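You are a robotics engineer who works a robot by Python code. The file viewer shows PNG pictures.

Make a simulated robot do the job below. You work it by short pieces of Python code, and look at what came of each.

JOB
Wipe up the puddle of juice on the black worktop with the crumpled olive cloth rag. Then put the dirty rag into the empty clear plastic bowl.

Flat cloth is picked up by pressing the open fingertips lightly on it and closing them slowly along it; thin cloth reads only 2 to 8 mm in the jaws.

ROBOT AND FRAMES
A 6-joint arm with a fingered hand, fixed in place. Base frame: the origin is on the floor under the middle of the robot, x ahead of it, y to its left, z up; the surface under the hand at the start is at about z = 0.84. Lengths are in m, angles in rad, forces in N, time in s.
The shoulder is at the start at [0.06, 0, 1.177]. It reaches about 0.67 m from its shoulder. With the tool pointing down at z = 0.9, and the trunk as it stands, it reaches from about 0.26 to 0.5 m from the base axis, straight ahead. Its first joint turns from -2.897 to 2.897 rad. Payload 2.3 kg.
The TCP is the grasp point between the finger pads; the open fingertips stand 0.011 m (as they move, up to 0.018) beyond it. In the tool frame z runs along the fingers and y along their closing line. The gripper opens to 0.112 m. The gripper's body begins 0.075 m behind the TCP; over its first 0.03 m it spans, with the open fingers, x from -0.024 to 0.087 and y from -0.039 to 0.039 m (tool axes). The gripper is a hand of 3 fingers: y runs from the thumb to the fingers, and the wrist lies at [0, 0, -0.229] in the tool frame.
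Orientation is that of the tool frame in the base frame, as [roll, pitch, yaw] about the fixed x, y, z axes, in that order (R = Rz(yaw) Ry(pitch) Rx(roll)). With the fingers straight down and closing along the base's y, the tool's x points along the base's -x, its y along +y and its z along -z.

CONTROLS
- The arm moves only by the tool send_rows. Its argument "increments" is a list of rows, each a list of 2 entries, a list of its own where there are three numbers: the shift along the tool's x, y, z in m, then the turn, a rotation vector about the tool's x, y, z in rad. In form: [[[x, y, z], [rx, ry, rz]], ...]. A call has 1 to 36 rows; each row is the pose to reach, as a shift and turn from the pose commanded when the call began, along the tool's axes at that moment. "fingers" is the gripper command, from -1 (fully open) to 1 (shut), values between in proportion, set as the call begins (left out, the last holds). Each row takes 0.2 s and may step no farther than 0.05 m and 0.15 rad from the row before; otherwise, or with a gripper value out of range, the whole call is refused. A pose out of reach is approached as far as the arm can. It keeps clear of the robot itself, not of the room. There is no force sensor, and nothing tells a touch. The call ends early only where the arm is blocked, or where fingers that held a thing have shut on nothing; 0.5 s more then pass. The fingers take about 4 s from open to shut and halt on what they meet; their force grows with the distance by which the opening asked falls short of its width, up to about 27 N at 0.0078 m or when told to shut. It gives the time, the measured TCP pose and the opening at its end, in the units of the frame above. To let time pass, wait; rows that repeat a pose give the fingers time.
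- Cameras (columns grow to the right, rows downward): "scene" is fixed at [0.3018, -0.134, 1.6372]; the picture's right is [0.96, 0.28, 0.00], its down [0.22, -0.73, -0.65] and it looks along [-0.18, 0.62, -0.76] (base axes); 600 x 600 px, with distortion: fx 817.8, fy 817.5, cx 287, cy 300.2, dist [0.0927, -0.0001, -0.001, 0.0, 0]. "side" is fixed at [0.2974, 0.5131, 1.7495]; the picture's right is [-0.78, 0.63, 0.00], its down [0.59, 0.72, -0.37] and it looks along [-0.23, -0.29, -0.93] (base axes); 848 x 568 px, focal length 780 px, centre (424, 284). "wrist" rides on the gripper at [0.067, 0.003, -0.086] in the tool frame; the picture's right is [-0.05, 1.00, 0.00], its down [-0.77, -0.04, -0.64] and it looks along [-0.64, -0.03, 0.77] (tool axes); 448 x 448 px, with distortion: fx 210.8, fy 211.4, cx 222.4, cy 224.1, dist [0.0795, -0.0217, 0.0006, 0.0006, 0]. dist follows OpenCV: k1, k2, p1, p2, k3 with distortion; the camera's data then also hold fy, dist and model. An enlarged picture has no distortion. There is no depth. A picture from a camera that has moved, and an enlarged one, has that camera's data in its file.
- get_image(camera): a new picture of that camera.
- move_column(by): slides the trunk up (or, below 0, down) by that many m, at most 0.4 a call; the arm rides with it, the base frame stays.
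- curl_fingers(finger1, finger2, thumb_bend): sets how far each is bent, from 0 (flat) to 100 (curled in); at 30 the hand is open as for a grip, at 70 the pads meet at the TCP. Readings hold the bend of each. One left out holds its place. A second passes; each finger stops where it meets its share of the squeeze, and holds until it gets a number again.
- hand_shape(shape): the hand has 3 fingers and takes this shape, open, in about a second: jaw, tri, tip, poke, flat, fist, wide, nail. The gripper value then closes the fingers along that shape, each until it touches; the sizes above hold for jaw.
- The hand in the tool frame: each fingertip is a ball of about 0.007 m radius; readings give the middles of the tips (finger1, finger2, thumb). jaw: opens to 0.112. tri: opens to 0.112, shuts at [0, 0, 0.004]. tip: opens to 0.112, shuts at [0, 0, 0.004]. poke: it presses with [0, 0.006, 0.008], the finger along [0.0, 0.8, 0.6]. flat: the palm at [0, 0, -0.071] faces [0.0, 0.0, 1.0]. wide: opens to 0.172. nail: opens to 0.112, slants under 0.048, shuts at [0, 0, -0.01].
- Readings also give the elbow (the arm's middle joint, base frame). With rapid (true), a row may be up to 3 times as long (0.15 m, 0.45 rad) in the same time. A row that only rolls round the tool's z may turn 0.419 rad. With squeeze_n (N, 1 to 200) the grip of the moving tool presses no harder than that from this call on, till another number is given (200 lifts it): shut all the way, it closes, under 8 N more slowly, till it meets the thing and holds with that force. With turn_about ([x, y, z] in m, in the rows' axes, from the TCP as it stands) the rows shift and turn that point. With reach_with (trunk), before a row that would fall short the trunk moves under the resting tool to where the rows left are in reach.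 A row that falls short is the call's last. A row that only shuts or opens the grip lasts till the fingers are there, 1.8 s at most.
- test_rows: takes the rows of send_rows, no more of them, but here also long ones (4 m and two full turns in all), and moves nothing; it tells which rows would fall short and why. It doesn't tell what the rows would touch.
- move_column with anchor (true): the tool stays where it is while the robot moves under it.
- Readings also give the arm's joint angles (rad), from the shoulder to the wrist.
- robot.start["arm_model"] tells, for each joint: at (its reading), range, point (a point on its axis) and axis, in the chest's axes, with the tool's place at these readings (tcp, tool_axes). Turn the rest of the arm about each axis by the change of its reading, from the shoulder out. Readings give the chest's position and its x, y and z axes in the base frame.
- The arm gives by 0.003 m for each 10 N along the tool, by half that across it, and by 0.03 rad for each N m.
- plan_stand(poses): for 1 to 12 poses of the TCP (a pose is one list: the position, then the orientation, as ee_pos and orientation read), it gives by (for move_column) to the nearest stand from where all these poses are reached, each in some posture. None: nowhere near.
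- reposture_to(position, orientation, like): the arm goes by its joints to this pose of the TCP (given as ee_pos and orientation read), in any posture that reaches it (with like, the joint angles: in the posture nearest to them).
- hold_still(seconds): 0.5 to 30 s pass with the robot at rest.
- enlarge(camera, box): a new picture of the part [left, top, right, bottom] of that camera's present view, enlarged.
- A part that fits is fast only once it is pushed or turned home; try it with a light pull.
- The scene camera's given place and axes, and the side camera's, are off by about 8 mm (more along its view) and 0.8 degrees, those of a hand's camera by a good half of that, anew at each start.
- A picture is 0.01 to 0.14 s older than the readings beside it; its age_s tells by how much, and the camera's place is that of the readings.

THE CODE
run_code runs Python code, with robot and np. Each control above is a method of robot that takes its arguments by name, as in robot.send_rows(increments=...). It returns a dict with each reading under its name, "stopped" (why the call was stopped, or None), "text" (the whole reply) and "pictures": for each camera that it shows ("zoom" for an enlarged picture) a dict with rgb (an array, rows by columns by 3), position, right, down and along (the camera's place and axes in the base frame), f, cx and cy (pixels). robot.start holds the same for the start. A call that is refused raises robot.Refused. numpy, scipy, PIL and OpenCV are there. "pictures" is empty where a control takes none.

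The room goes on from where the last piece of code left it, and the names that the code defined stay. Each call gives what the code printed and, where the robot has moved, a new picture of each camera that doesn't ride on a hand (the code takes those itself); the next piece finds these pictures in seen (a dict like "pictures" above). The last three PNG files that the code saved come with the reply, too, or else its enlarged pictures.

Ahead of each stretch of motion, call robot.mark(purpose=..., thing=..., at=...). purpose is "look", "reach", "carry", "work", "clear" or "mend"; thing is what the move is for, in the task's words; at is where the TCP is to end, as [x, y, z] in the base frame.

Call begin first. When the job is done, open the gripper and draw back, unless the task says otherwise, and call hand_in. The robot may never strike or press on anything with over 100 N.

Request:
begin()

```text
The code runs in /workdir/runs/start0.
clock: 0.0
ee_pos: [0.0438, 0.2779, 1.1839]
orientation: [-3.14, -0.001, 3.141]
gripper_width: 0.1121
shape: jaw
bend: [30.0, 30.0, 30.0]
fingertips: [[0.0098, 0.0618, 0.0051], [-0.0106, 0.0624, 0.0048], [-0.0002, -0.0632, 0.0039]]
joint angles: [-1.618, 0.147, 0.0, 1.501, -0.564, 1.805, -0.517]
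elbow: [0.0542, 0.0624, 1.4013]
trunk travel left (down, up): [-0.532, 0.058]
chest position: [-0.0009, 0.0033, 1.1771]
chest axes: [[1.0, 0.0004, 0.0012], [-0.0004, 1.0, -0.0018], [-0.0012, 0.0018, 1.0]]
at 0 s; pictures: scene, side
```

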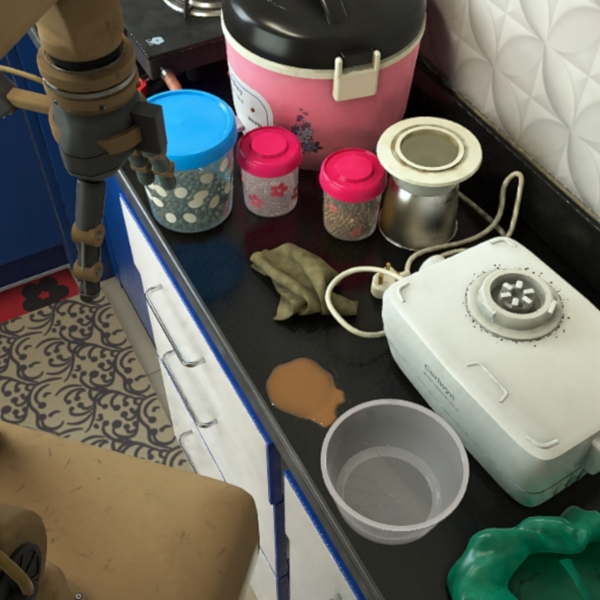

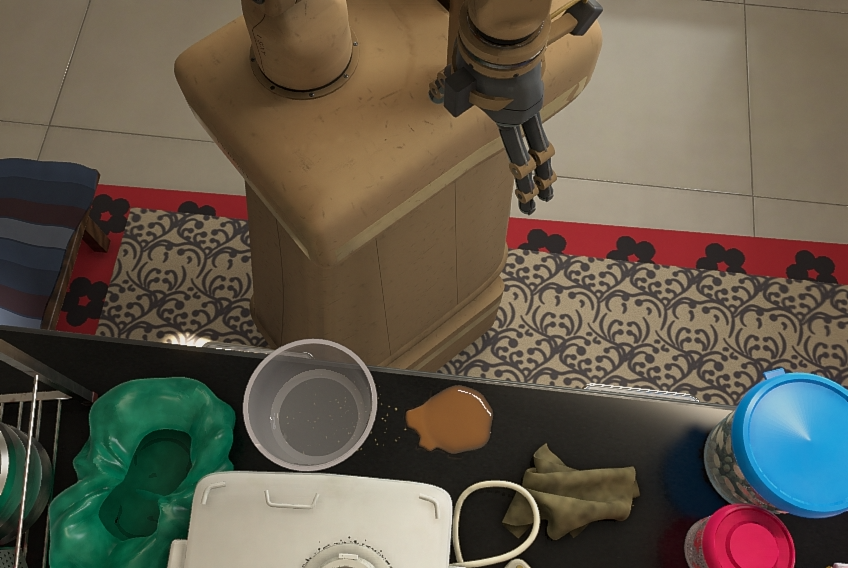

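```python
import numpy as np, cv2
from PIL import Image
print(robot.start.keys())
print(robot.start['text'])
print(robot.start['arm_model'])
for k,v in robot.start['pictures'].items():
    print(k,{a:b for a,b in v.items() if a!='rgb'})
z1=robot.enlarge(camera='scene',box=[220,210,420,450])
z2=robot.enlarge(camera='side',box=[360,350,680,568])
print({a:b for a,b in z1['pictures']['zoom'].items() if a!='rgb'})
print({a:b for a,b in z2['pictures']['zoom'].items() if a!='rgb'})
w=robot.get_image(camera='wrist')
print({a:b for a,b in w['pictures']['wrist'].items() if a!='rgb'})
Image.fromarray(z1['pictures']['zoom']['rgb']).save('a.png')
Image.fromarray(z2['pictures']['zoom']['rgb']).save('b.png')
Image.fromarray(w['pictures']['wrist']['rgb']).save('c.png')
```

```text
dict_keys(['stopped', 'text', 'clock', 'ee_pos', 'orientation', 'gripper_width', 'shape', 'bend', 'fingertips', 'joint angles', 'elbow', 'trunk travel left (down, up)', 'chest position', 'chest axes', 'pictures', 'arm_model'])
clock: 0.0
ee_pos: [0.0438, 0.2779, 1.1839]
orientation: [-3.14, -0.001, 3.141]
gripper_width: 0.1121
shape: jaw
bend: [30.0, 30.0, 30.0]
fingertips: [[0.0098, 0.0618, 0.0051], [-0.0106, 0.0624, 0.0048], [-0.0002, -0.0632, 0.0039]]
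joint angles: [-1.618, 0.147, 0.0, 1.501, -0.564, 1.805, -0.517]
elbow: [0.0542, 0.0624, 1.4013]
trunk travel left (down, up): [-0.532, 0.058]
chest position: [-0.0009, 0.0033, 1.1771]
chest axes: [[1.0, 0.0004, 0.0012], [-0.0004, 1.0, -0.0018], [-0.0012, 0.0018, 1.0]]
{'at': [-1.61862, 0.14591, 0.0, 1.50029, -0.56322, 1.80415, -0.51592], 'range': [[-2.86234, 2.86234], [-1.46608, 2.05949], [0.0, 0.0], [0.03491, 2.56563], [-2.86234, 2.86234], [-2.86234, 2.86234], [-3.00197, 3.00197]], 'point': [[0.0612, -0.0019, -0.1416], [0.0614, -0.0022, -0.0003], [0.061, 0.0077, 0.0676], [0.0587, 0.0603, 0.2218], [0.0554, 0.1298, 0.2468], [0.0485, 0.2729, 0.2362], [0.0483, 0.2731, 0.1662]], 'axis': [[-0.0012, 0.0018, -1.0], [-0.9989, -0.0478, 0.0011], [0.0, 0.0, 0.0], [-0.9989, -0.0478, 0.0011], [-0.0478, 0.9962, -0.0735], [-0.7542, 0.4293, -0.4969], [-0.0024, 0.0033, -1.0]], 'slides': [False, False, False, False, False, False, False], 'tcp': [0.0479, 0.2736, 0.0075], 'tool_axes': [[-1.0, 0.0006, 0.0024], [0.0006, 1.0, 0.0033], [-0.0024, 0.0033, -1.0]]}
scene {'position': array([ 0.3018, -0.134 ,  1.6372]), 'right': array([0.959 , 0.2834, 0.    ]), 'down': array([ 0.2153, -0.7287, -0.6501]), 'along': array([-0.1842,  0.6234, -0.7599]), 'f': 817.8, 'cx': 287.0, 'cy': 300.2, 'fy': 817.5, 'dist': array([ 0.0927, -0.0001, -0.001 ,  0.    ,  0.    ]), 'model': 'radial', 'age_s': 0.045}
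wrist {'position': array([-0.0221,  0.2806,  1.2708]), 'right': array([ 0.0489,  0.9988, -0.0017]), 'down': array([ 0.7713, -0.0367,  0.6355]), 'along': array([ 0.6346, -0.0324, -0.7721]), 'f': 210.8, 'cx': 222.4, 'cy': 224.1, 'fy': 211.4, 'dist': array([ 0.0795, -0.0217,  0.0006,  0.0006,  0.    ]), 'model': 'radial', 'age_s': 0.027}
side {'position': array([0.2974, 0.5131, 1.7495]), 'right': array([-0.7766,  0.63  ,  0.    ]), 'down': array([ 0.5855,  0.7217, -0.3692]), 'along': array([-0.2326, -0.2867, -0.9293]), 'f': 780.3, 'cx': 424.0, 'cy': 284.0, 'age_s': 0.068}
{'position': array([ 0.3018, -0.134 ,  1.6372]), 'right': array([0.959 , 0.2834, 0.    ]), 'down': array([ 0.2153, -0.7287, -0.6501]), 'along': array([-0.1842,  0.6234, -0.7599]), 'f': 2048.8, 'cx': 217.6, 'cy': 225.5, 'age_s': 0.045}
{'position': array([0.2974, 0.5131, 1.7495]), 'right': array([-0.7766,  0.63  ,  0.    ]), 'down': array([ 0.5855,  0.7217, -0.3692]), 'along': array([-0.2326, -0.2867, -0.9293]), 'f': 2033.0, 'cx': 173.9, 'cy': -172.0, 'age_s': 0.068}
{'position': array([-0.0221,  0.2806,  1.2708]), 'right': array([ 0.0489,  0.9988, -0.0017]), 'down': array([ 0.7713, -0.0367,  0.6355]), 'along': array([ 0.6346, -0.0324, -0.7721]), 'f': 210.8, 'cx': 222.4, 'cy': 224.1, 'fy': 211.4, 'dist': array([ 0.0795, -0.0217,  0.0006,  0.0006,  0.    ]), 'model': 'radial', 'age_s': 0.027}
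at 0 s; pictures: a.png, b.png, c.png
```

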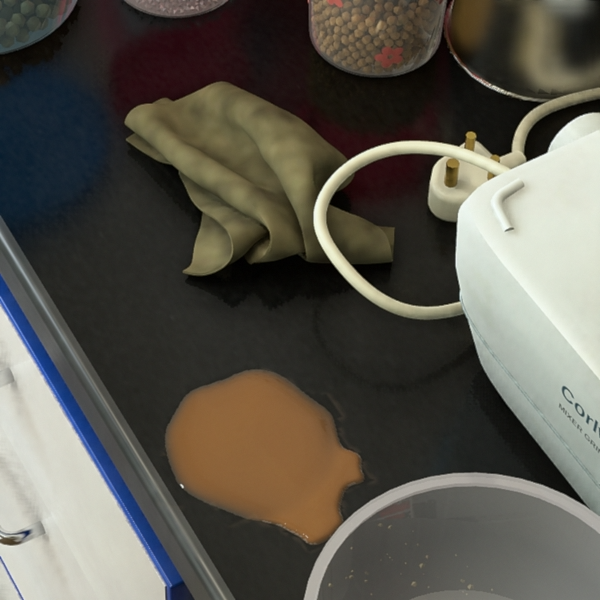

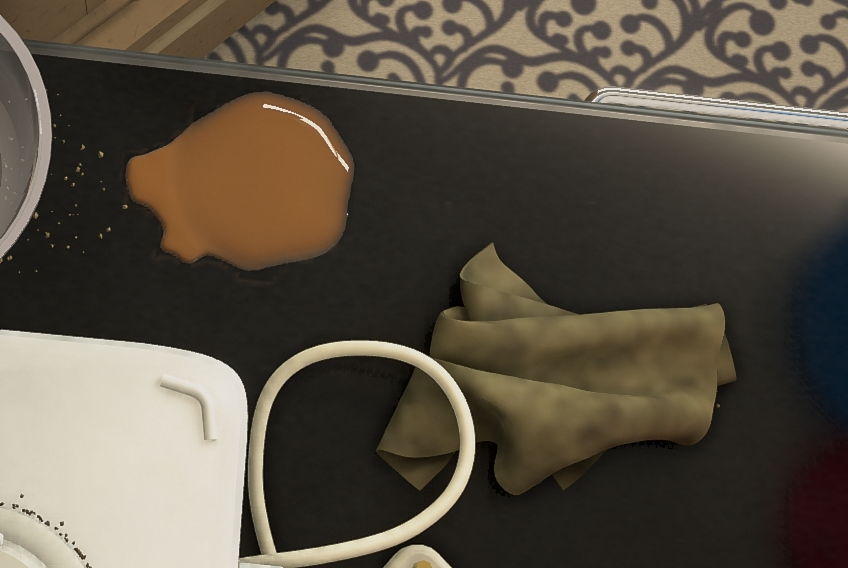

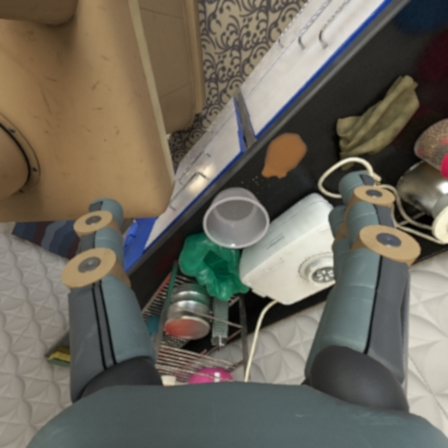

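```python
from scipy.spatial.transform import Rotation as Rot
def ray(c,u,v):
    f=c['f'];fy=c.get('fy',f)
    if 'dist' in c and c['dist'] is not None:
        K=np.array([[f,0,c['cx']],[0,fy,c['cy']],[0,0,1.]])
        x,y=cv2.undistortPoints(np.array([[[u,v]]],float),K,np.array(c['dist'],float))[0,0]
    else: x,y=(u-c['cx'])/f,(v-c['cy'])/fy
    d=np.array(c['right'])*x+np.array(c['down'])*y+np.array(c['along'])
    return np.array(c['position']),d/np.linalg.norm(d)
def onz(c,u,v,z):
    p,d=ray(c,u,v);return p+d*(z-p[2])/d[2]
def tri(*obs):
    A=np.zeros((3,3));b=np.zeros(3);rs=[]
    for c,u,v in obs:
        p,d=ray(c,u,v);M=np.eye(3)-np.outer(d,d);A+=M;b+=M@p;rs.append((p,M))
    X=np.linalg.solve(A,b)
    return X.round(4),[round(float(np.linalg.norm(M@(X-p))),4) for p,M in rs]
def proj(c,P):
    P=np.atleast_2d(np.array(P,float))-c['position']
    x=P@c['right'];y=P@c['down'];z=P@c['along'];x=x/z;y=y/z
    if 'dist' in c:
        k1,k2,p1,p2,k3=c['dist'];r=x*x+y*y;s=1+k1*r+k2*r*r+k3*r**3
        x,y=x*s+2*p1*x*y+p2*(r+2*x*x),y*s+p1*(r+2*y*y)+2*p2*x*y
    return np.stack([c['f']*x+c['cx'],c.get('fy',c['f'])*y+c['cy']],1)
A=z1['pictures']['zoom'];B=z2['pictures']['zoom'];W=w['pictures']['wrist']
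S0=robot.start['pictures']['scene'];D0=robot.start['pictures']['side']
print('rag corner',tri((A,184,273),(B,493,243)))
print('rag corner2',tri((A,393,262),(B,377,451)))
print('rag corner3',tri((A,394,228),(B,419,490)))
print('rag far',tri((A,126,140),(B,736,380)))
print('rag far',tri((A,128,118),(B,720,305)))
print('pud tip',tri((A,315,543),(B,128,170)))
print('pud tip2',tri((A,360,470),(B,175,259)))
z3=robot.enlarge(camera='wrist',box=[230,50,440,260]);C=z3['pictures']['zoom']
Image.fromarray(C['rgb']).resize((896,896),Image.BICUBIC).save('c.png');print(C['rgb'].shape)
```

```text
rag corner (array([0.0958, 0.4772, 0.8519]), [0.0082, 0.0082])
rag corner2 (array([0.1936, 0.5109, 0.8543]), [0.0084, 0.0084])
rag corner3 (array([0.1894, 0.5338, 0.8528]), [0.0078, 0.0078])
rag far (array([0.035 , 0.5892, 0.8107]), [0.0005, 0.0005])
rag far (array([0.041 , 0.5584, 0.8651]), [0.0078, 0.0078])
pud tip (array([0.1979, 0.3493, 0.844 ]), [0.0069, 0.0069])
pud tip2 (array([0.2072, 0.3934, 0.8439]), [0.0076, 0.0076])
(448, 448, 3)
at 0 s; pictures: c.png
```

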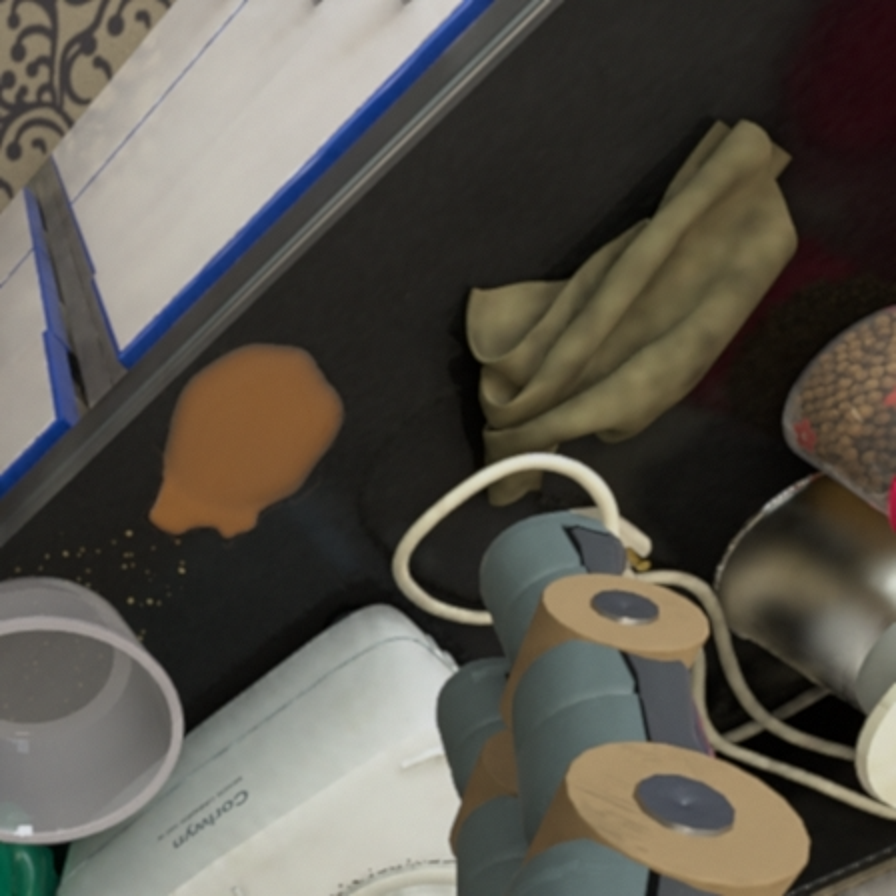

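```python
def Rof(r): return Rot.from_euler('xyz',r['orientation']).as_matrix()
r0=robot.start
tips=np.array(r0['ee_pos'])+np.array(r0['fingertips'])@Rof(r0).T
print(tips)
def draw(c,pts,name,s=1,rad=3):
    im=np.ascontiguousarray(cv2.resize(c['rgb'],None,fx=s,fy=s,interpolation=cv2.INTER_CUBIC))
    if len(pts):
      for u,v in proj(c,pts):
        if abs(u)<1e4 and abs(v)<1e4: cv2.circle(im,(int(round((u+.5)*s-.5)),int(round((v+.5)*s-.5))),rad,(255,0,0),-1)
    Image.fromarray(im).save(name)
E1=robot.enlarge(camera='scene',box=[20,120,220,320])['pictures']['zoom']
E2=robot.enlarge(camera='side',box=[380,50,640,224])['pictures']['zoom']
draw(E1,tips,'a.png');draw(E2,tips,'b.png');draw(W,tips,'c.png',2)
print(proj(E1,tips),proj(E2,tips),proj(W,tips))
```

```text
[[0.03403143 0.3396976  1.17871138]
 [0.05443207 0.34028599 1.17899003]
 [0.04395874 0.21469376 1.18010046]]
[[362.96581201 167.47845809]
 [431.2291064  179.05367579]
 [201.13992086 489.99252092]] [[521.57418451 491.17103678]
 [462.75922472 538.02229663]
 [176.84492806 183.40485205]] [[350.41349675 188.09688544]
 [338.87029469 221.36740387]
 [104.60731786 216.05824203]]
at 0 s; pictures: a.png, b.png, c.png
```

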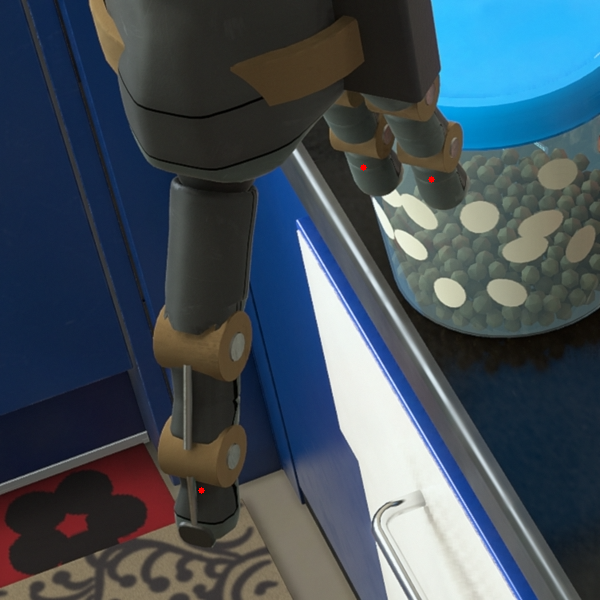

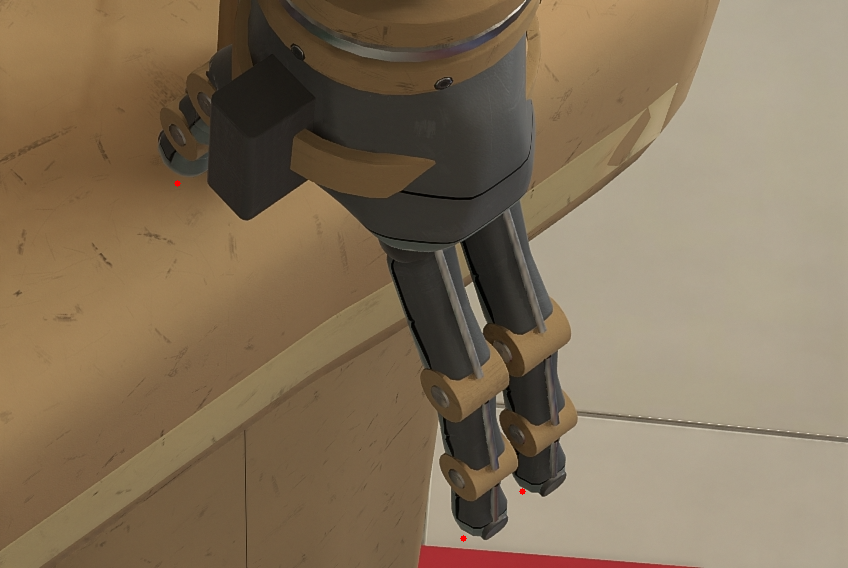

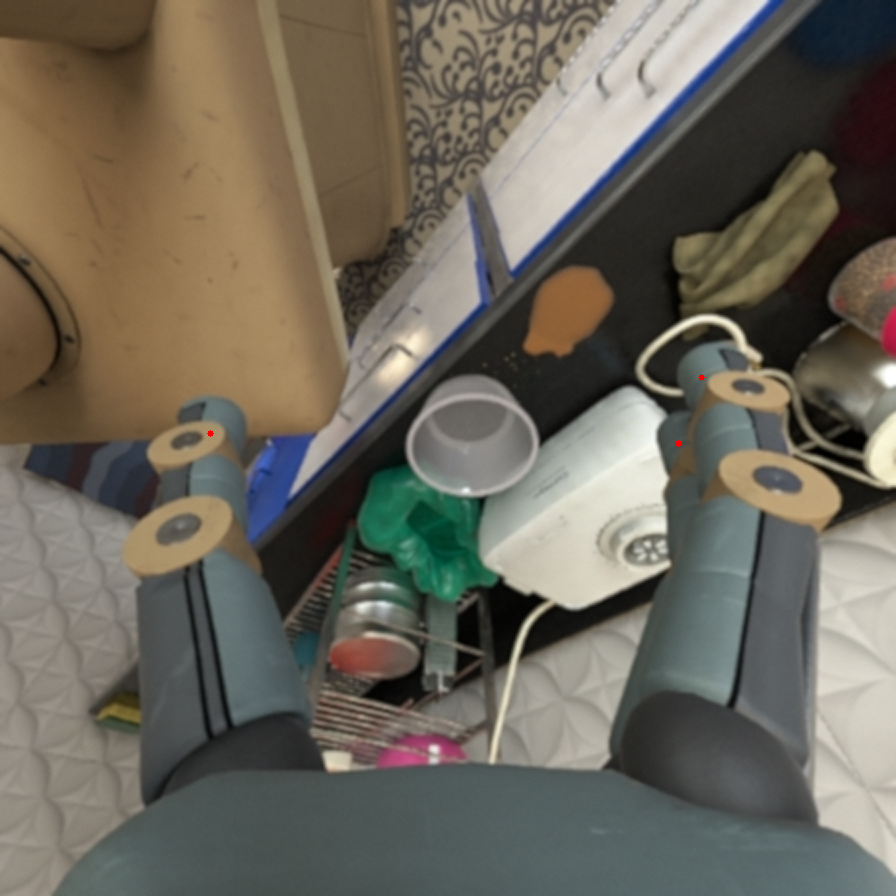

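```python
F1=robot.enlarge(camera='scene',box=[300,220,600,550])['pictures']['zoom']
F2=robot.enlarge(camera='side',box=[200,325,562,568])['pictures']['zoom']
F3=robot.enlarge(camera='wrist',box=[190,130,370,310])['pictures']['zoom']
draw(F1,[],'a.png',1.5);draw(F2,[],'b.png',1.5);draw(F3,[],'c.png',2)
print(F1['rgb'].shape,F2['rgb'].shape)
print(proj(S0,W['position']),proj(D0,W['position']))
```

```text
(600, 600, 3) (568, 848, 3)
[[ 18.33034858 114.19802076]] [[559.39178134  46.74306781]]
at 0 s; pictures: a.png, b.png, c.png
```

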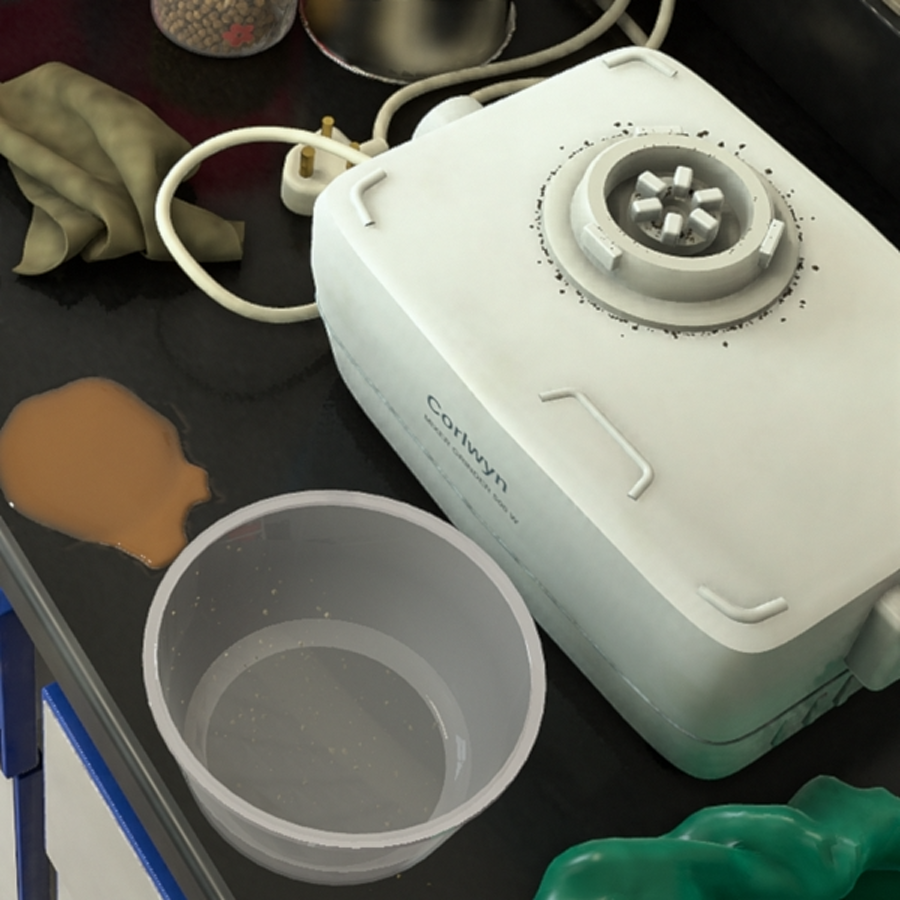

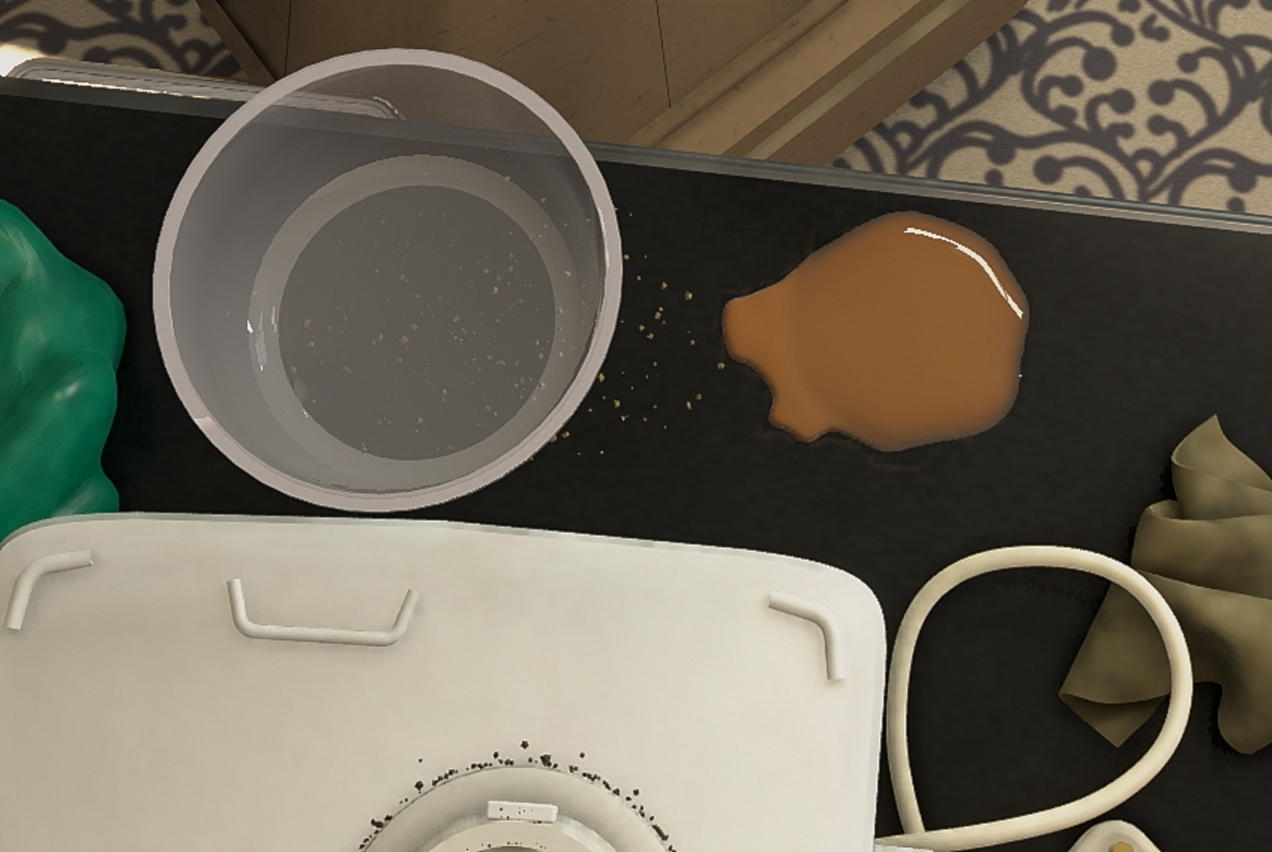

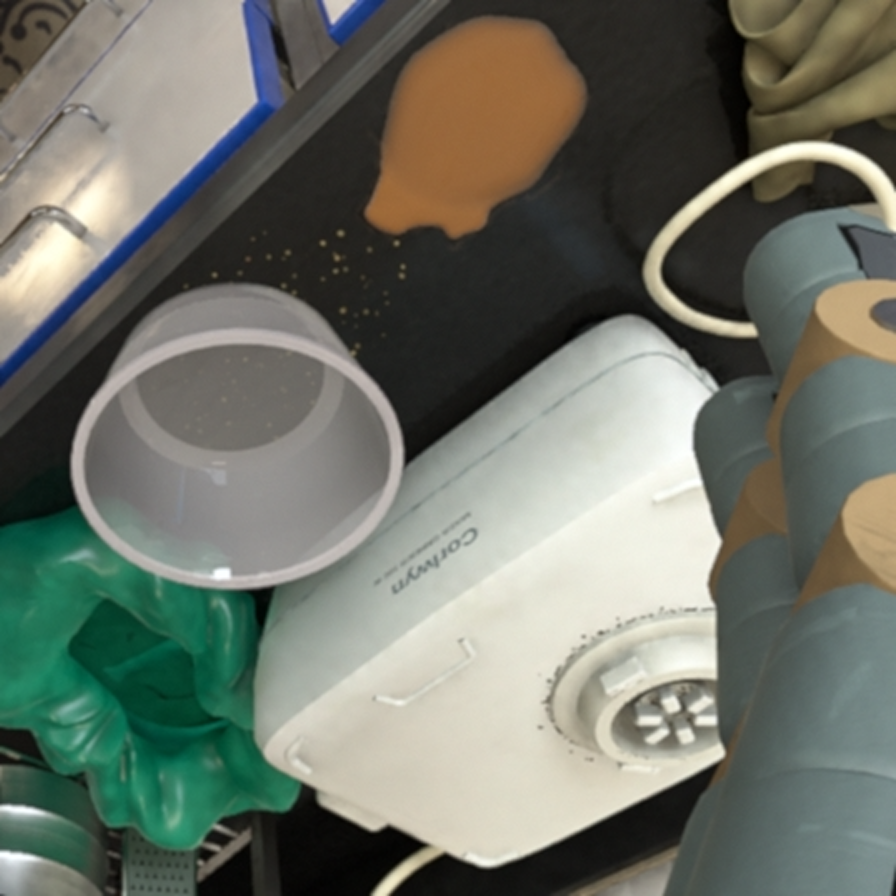

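```python
from scipy.optimize import least_squares
def sc(u,v,s): return ((u+.5)/s-.5,(v+.5)/s-.5)
for c,n in [(A,'s'),(E1,'s'),(F1,'s'),(S0,'s'),(B,'d'),(E2,'d'),(F2,'d'),(D0,'d'),(W,'w'),(C,'w'),(F3,'w')]: c['n']=n
def o1(u,v): return (F1,*sc(u,v,1.5))
def o2(u,v): return (F2,*sc(u,v,1.5))
def o3(u,v): return (F3,*sc(u,v,2))
def oc(u,v): return (C,*sc(u,v,2))
pts=[
 [o1(368,222),o2(773,600),o3(655,498)],
 [o1(383,174),o2(836,679)],
 [o1(541,398),o2(412,592),o3(463,641)],
 [o1(632,496),o2(234,581),o3(377,698)],
 [o1(702,591),o2(90,557),o3(301,738)],
 [o1(785,603),o2(14,627),o3(310,770)],
 [o2(688,295),o3(341,233)],[o2(720,366),o3(397,243)],[o2(664,285),o3(323,243)],[o2(689,405),o3(402,274)],
 [(A,184,273),(B,493,243),oc(472,290)],
 [(A,393,262),(B,377,451),oc(492,503)],
 [(A,394,228),(B,419,490),oc(541,487)],
 [(A,310,543),(B,131,160),o3(365,213)],
 [(A,358,456),(B,188,263),o3(486,226)],
 [o1(677,202),o3(680,712)],
]
known=[(E1,378,177,tips[0]),(E1,445,190,tips[1]),(E1,207,510,tips[2]),(E2,537,470,tips[0]),(E2,477,514,tips[1]),(E2,183,153,tips[2]),(W,354,187,tips[0]),(W,106,214,tips[2])]
CAL={'s':np.zeros(6),'d':np.zeros(6),'w':np.zeros(6)}
def fix(c,n=None,cal=None):
    p=(cal or CAL)[n or c['n']]
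    M=np.stack([c['right'],c['down'],c['along']],1)
    M2=M@Rot.from_rotvec(p[3:]).as_matrix()
    d=dict(c);d['position']=c['position']+M@p[:3];d['right'],d['down'],d['along']=M2.T
    return d
X0=np.array([tri(*p)[0] for p in pts])
def res(x):
    cal={'s':x[:6],'d':x[6:12],'w':x[12:18]};X=x[19:].reshape(-1,3);r=[]
    for n,k in (('s',1),('d',1),('w',.55)):
        r+=list(cal[n]/(k*np.array([.005,.005,.008,.009,.009,.009])))
    for P,obs in zip(X,pts):
        for c,u,v in obs:
            r+=list((proj(fix(c,cal=cal),P)[0]-[u,v])/c['f']/(0.0025 if c['n']=='w' else 0.001))
    for c,u,v,P in known:
        r+=list((proj(fix(c,cal=cal),P)[0]-[u,v])/c['f']/(0.015 if c['n']=='w' else 0.003))
    for i in (6,7,8,9,13,14): r.append((X[i,2]-x[18]-0.0005)/0.001)
    r.append((x[18]-0.84)/0.008)
    return np.array(r)
sol=least_squares(res,np.r_[np.zeros(18),0.84,X0.ravel()],loss='soft_l1',x_scale=0.01)
x=sol.x;CAL={'s':x[:6],'d':x[6:12],'w':x[12:18]}
np.set_printoptions(precision=4,suppress=True,linewidth=150)
print(CAL,x[18]);print(x[19:].reshape(-1,3));print(res(x).round(1))
cov=np.linalg.inv(sol.jac.T@sol.jac);print(np.sqrt(np.diag(cov))[18:25])
```

```text
{'s': array([ 0.    , -0.0046,  0.0136, -0.0009, -0.0085,  0.0009]), 'd': array([-0.0028, -0.0003,  0.002 , -0.0111,  0.0018, -0.0061]), 'w': array([-0.0012,  0.0009, -0.0007, -0.0018, -0.0018,  0.0009])} 0.8412044301495331
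[[0.2497 0.448  0.971 ]
 [0.2497 0.4752 0.9707]
 [0.326  0.3844 0.9712]
 [0.3626 0.3513 0.9711]
 [0.3903 0.3203 0.9702]
 [0.4171 0.3235 0.9701]
 [0.2021 0.343  0.8417]
 [0.2083 0.3683 0.8417]
 [0.2063 0.3353 0.8418]
 [0.2242 0.3719 0.8416]
 [0.0931 0.4824 0.8467]
 [0.1903 0.5174 0.8489]
 [0.1856 0.5409 0.8456]
 [0.1928 0.3536 0.8418]
 [0.2016 0.4056 0.8417]
 [0.3607 0.4791 0.9852]]
[ 0.  -0.9  1.7 -0.1 -0.9  0.1 -0.6 -0.1  0.3 -1.2  0.2 -0.7 -0.4  0.3 -0.1 -0.4 -0.4  0.2  0.3  0.8  0.1 -0.4  1.1  0.2 -0.3 -0.1 -0.2  0.1  0.3
 -0.2  0.3  0.  -0.7 -0.1  0.  -0.1  0.2  0.1 -0.5  0.1  0.1 -0.1 -0.4 -0.4  0.9 -0.6 -0.5 -0.1 -0.2  0.4 -0.5  0.1  0.2  0.1 -0.3  0.1  0.2  0.
 -0.2  0.2  0.1  0.2 -0.3 -0.   0.3 -0.  -0.2  0.3 -0.2  0.1 -1.3  0.   0.9 -0.3 -0.3 -0.5 -0.6  0.2 -0.1 -0.5 -0.   0.2  0.3 -0.  -0.   0.3  0.3
  0.4  0.3 -0.3  0.3  0.   0.3 -0.2  0.5  0.1 -1.   0.  -0.1  0.3  0.3  0.2 -0.3 -0.2 -0.  -0.4  0.4 -0.5 -0.7 -0.6 -0.6 -0.2  0.5  0.1 -0.4 -0.3
  0.6  0.1  0.  -0.1  0.1 -0.1  0.1 -0.   0.2]
[0.0042 0.0024 0.0021 0.003  0.0025 0.0023 0.0033]
at 0 s; pictures: none, as the robot has not moved
```

```python
ZT=0.841
def ortho(c,z,x0=-0.08,x1=0.42,y0=0.18,y1=0.72,s=1800,grid=True):
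    xs=np.arange(x0,x1,1/s);ys=np.arange(y1,y0,-1/s)
    X,Y=np.meshgrid(xs,ys);P=np.stack([X.ravel(),Y.ravel(),np.full(X.size,z)],1)
    uv=proj(c,P).astype(np.float32)
    im=cv2.remap(c['rgb'],uv[:,0].reshape(X.shape),uv[:,1].reshape(X.shape),cv2.INTER_CUBIC)
    if grid:
        ov=im.copy()
        for gx in np.arange(np.ceil(x0*20)/20,x1,.05):
            u=int((gx-x0)*s);cv2.line(ov,(u,0),(u,im.shape[0]),(0,255,255),1);cv2.putText(im,'%.2f'%gx,(u+2,12),0,.45,(255,255,0));cv2.putText(ov,'%.2f'%gx,(u+2,12),0,.45,(255,255,0))
        for gy in np.arange(np.ceil(y0*20)/20,y1,.05):
            v=int((y1-gy)*s);cv2.line(ov,(0,v),(im.shape[1],v),(0,255,255),1);cv2.putText(im,'%.2f'%gy,(2,v-2),0,.45,(255,255,0));cv2.putText(ov,'%.2f'%gy,(2,v-2),0,.45,(255,255,0))
        im=cv2.addWeighted(im,.7,ov,.3,0)
    return im
Image.fromarray(ortho(fix(D0),ZT)).save('a.png');Image.fromarray(ortho(fix(S0),ZT)).save('b.png')
# bowl rim
rim1=[(325,491),(143,660),(546,675),(350,846),(200,536),(480,543),(480,806),(210,790)]
rim2=[(400,48),(153,285),(622,270),(380,511),(235,115),(560,110),(550,437),(218,447)]
def rr(x):
    r=[]
    for o in [o1(*p) for p in rim1]+[o2(*p) for p in rim2]:
        P=onz(fix(o[0]),o[1],o[2],x[2]);r.append(np.linalg.norm(P[:2]-x[:2])-x[3])
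    return r
s_=least_squares(rr,[.28,.29,.91,.07]);print('bowl',s_.x,np.round(s_.fun,4))
print('bowl base',[onz(fix(F2),*sc(u,v,1.5),ZT+.003) for u,v in [(278,322),(556,322),(418,185),(418,460),(248,322),(418,156)]])
# cord loop
def polyd(poly,p):
    best=1e9
    for a,b in zip(poly[:-1],poly[1:]):
        a=np.array(a,float);b=np.array(b,float);t=np.clip((p-a)@(b-a)/((b-a)@(b-a)),0,1);best=min(best,np.linalg.norm(a+t*(b-a)-p))
    return best
la=[(460,309),(425,313),(390,305),(360,284),(335,255),(320,220),(326,190),(350,167),(385,151),(420,147),(460,153),(500,170)]
lb=[(266,545),(258,480),(260,420),(280,375),(320,353),(370,348),(420,360),(455,392),(468,440),(455,490),(420,522),(360,543),(290,558)]
for u,v in lb:
    zs=np.arange(.845,1.0,.002);ds=np.array([polyd(la,proj(fix(A),onz(fix(B),u,v,z))[0]) for z in zs])
    idx=[i for i in range(1,len(zs)-1) if ds[i]<=ds[i-1] and ds[i]<=ds[i+1] and ds[i]<8]
    print((u,v),[onz(fix(B),u,v,zs[i]) for i in idx])
```

```text
bowl [0.2777 0.2931 0.9148 0.0719] [-0.0008  0.      0.0001  0.0002 -0.0008  0.0009 -0.0007 -0.0001  0.0003  0.0003  0.0001  0.0001 -0.0005  0.0011 -0.0002  0.    ]
bowl base [array([0.3142, 0.2652, 0.844 ]), array([0.2422, 0.3229, 0.844 ]), array([0.2505, 0.2566, 0.844 ]), array([0.3045, 0.3309, 0.844 ]), array([0.3219, 0.259 , 0.844 ]), array([0.2446, 0.2484, 0.844 ])]
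(266, 545) []
(258, 480) []
(260, 420) [array([0.2221, 0.4776, 0.869 ]), array([0.2312, 0.4815, 0.973 ])]
(280, 375) [array([0.2046, 0.4691, 0.875 ]), array([0.2163, 0.4742, 0.983 ])]
(320, 353) [array([0.1863, 0.4729, 0.879 ]), array([0.1988, 0.4771, 0.975 ])]
(370, 348) [array([0.1694, 0.4845, 0.883 ]), array([0.1798, 0.4866, 0.953 ])]
(420, 360) [array([0.1567, 0.5012, 0.885 ]), array([0.1616, 0.5015, 0.915 ])]
(455, 392) [array([0.1542, 0.5198, 0.887 ])]
(468, 440) [array([0.163 , 0.5372, 0.889 ])]
(455, 490) [array([0.1808, 0.5481, 0.895 ])]
(420, 522) [array([0.2004, 0.5482, 0.901 ])]
(360, 543) [array([0.2247, 0.539 , 0.909 ])]
(290, 558) []
at 0 s; pictures: a.png, b.png
```

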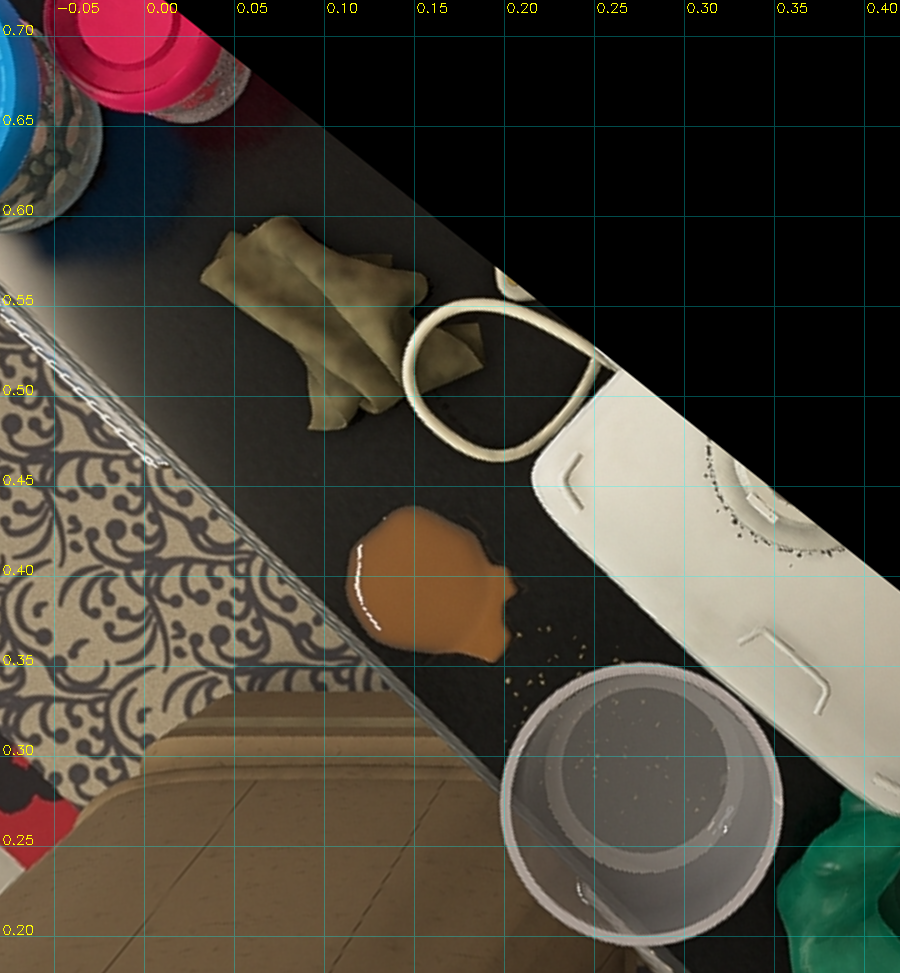

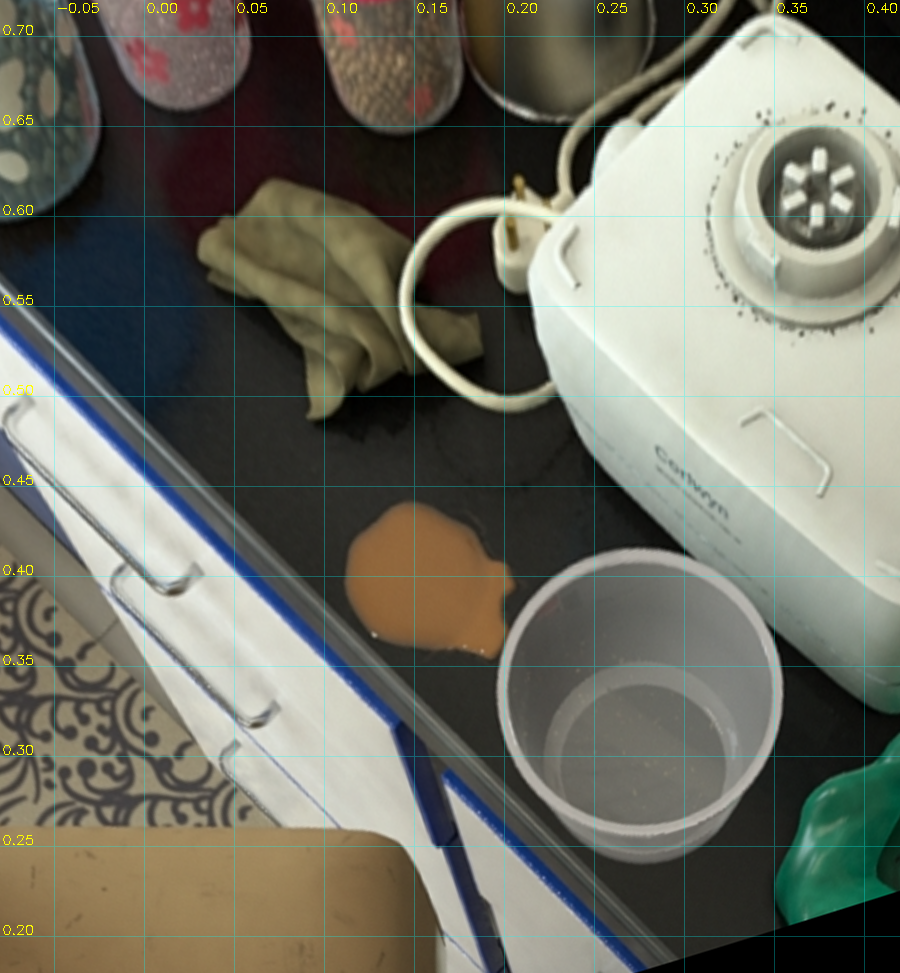

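```python
G1=robot.enlarge(camera='scene',box=[240,220,370,350])['pictures']['zoom'];G1['n']='s'
G2=robot.enlarge(camera='side',box=[470,425,664,555])['pictures']['zoom'];G2['n']='d'
G3=robot.enlarge(camera='wrist',box=[320,65,430,175])['pictures']['zoom'];G3['n']='w'
ims=[ortho(fix(g),0.861,0.0,0.21,0.45,0.63,3000) for g in (G1,G2,G3)]
Image.fromarray(np.clip(np.hstack(ims)*1.5,0,255).astype(np.uint8)).save('a.png')
H2=robot.enlarge(camera='side',box=[400,0,740,228])['pictures']['zoom'];H2['n']='d'
H1=robot.enlarge(camera='scene',box=[0,0,310,310])['pictures']['zoom'];H1['n']='s'
draw(fix(H1),[W['position']],'b.png',1.5);draw(fix(H2),[W['position']],'c.png',1.5)
def totool(P,r): return (np.array(P)-r['ee_pos'])@Rof(r)
for a,b in [((440,72),(245,218)),((412,100),(208,180))]:
    t=tri((fix(E1),*a),(fix(E2),*b));print(t,totool(t[0],r0))
print('blue lid',tri((fix(S0),186,122),(fix(D0),808,440)))
print('pink lid',tri((fix(S0),269,145),(fix(D0),752,547)))
```

```text
(array([0.0866, 0.2832, 1.2707]), [0.0013, 0.0013]) [-0.0427  0.0052 -0.0869]
(array([0.086 , 0.2707, 1.2716]), [0.0002, 0.0002]) [-0.0421 -0.0073 -0.0877]
blue lid (array([-0.0706,  0.643 ,  0.9933]), [0.0022, 0.0022])
pink lid (array([0.0251, 0.6871, 0.9439]), [0.0001, 0.0001])
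at 0 s; pictures: a.png, b.png, c.png
```

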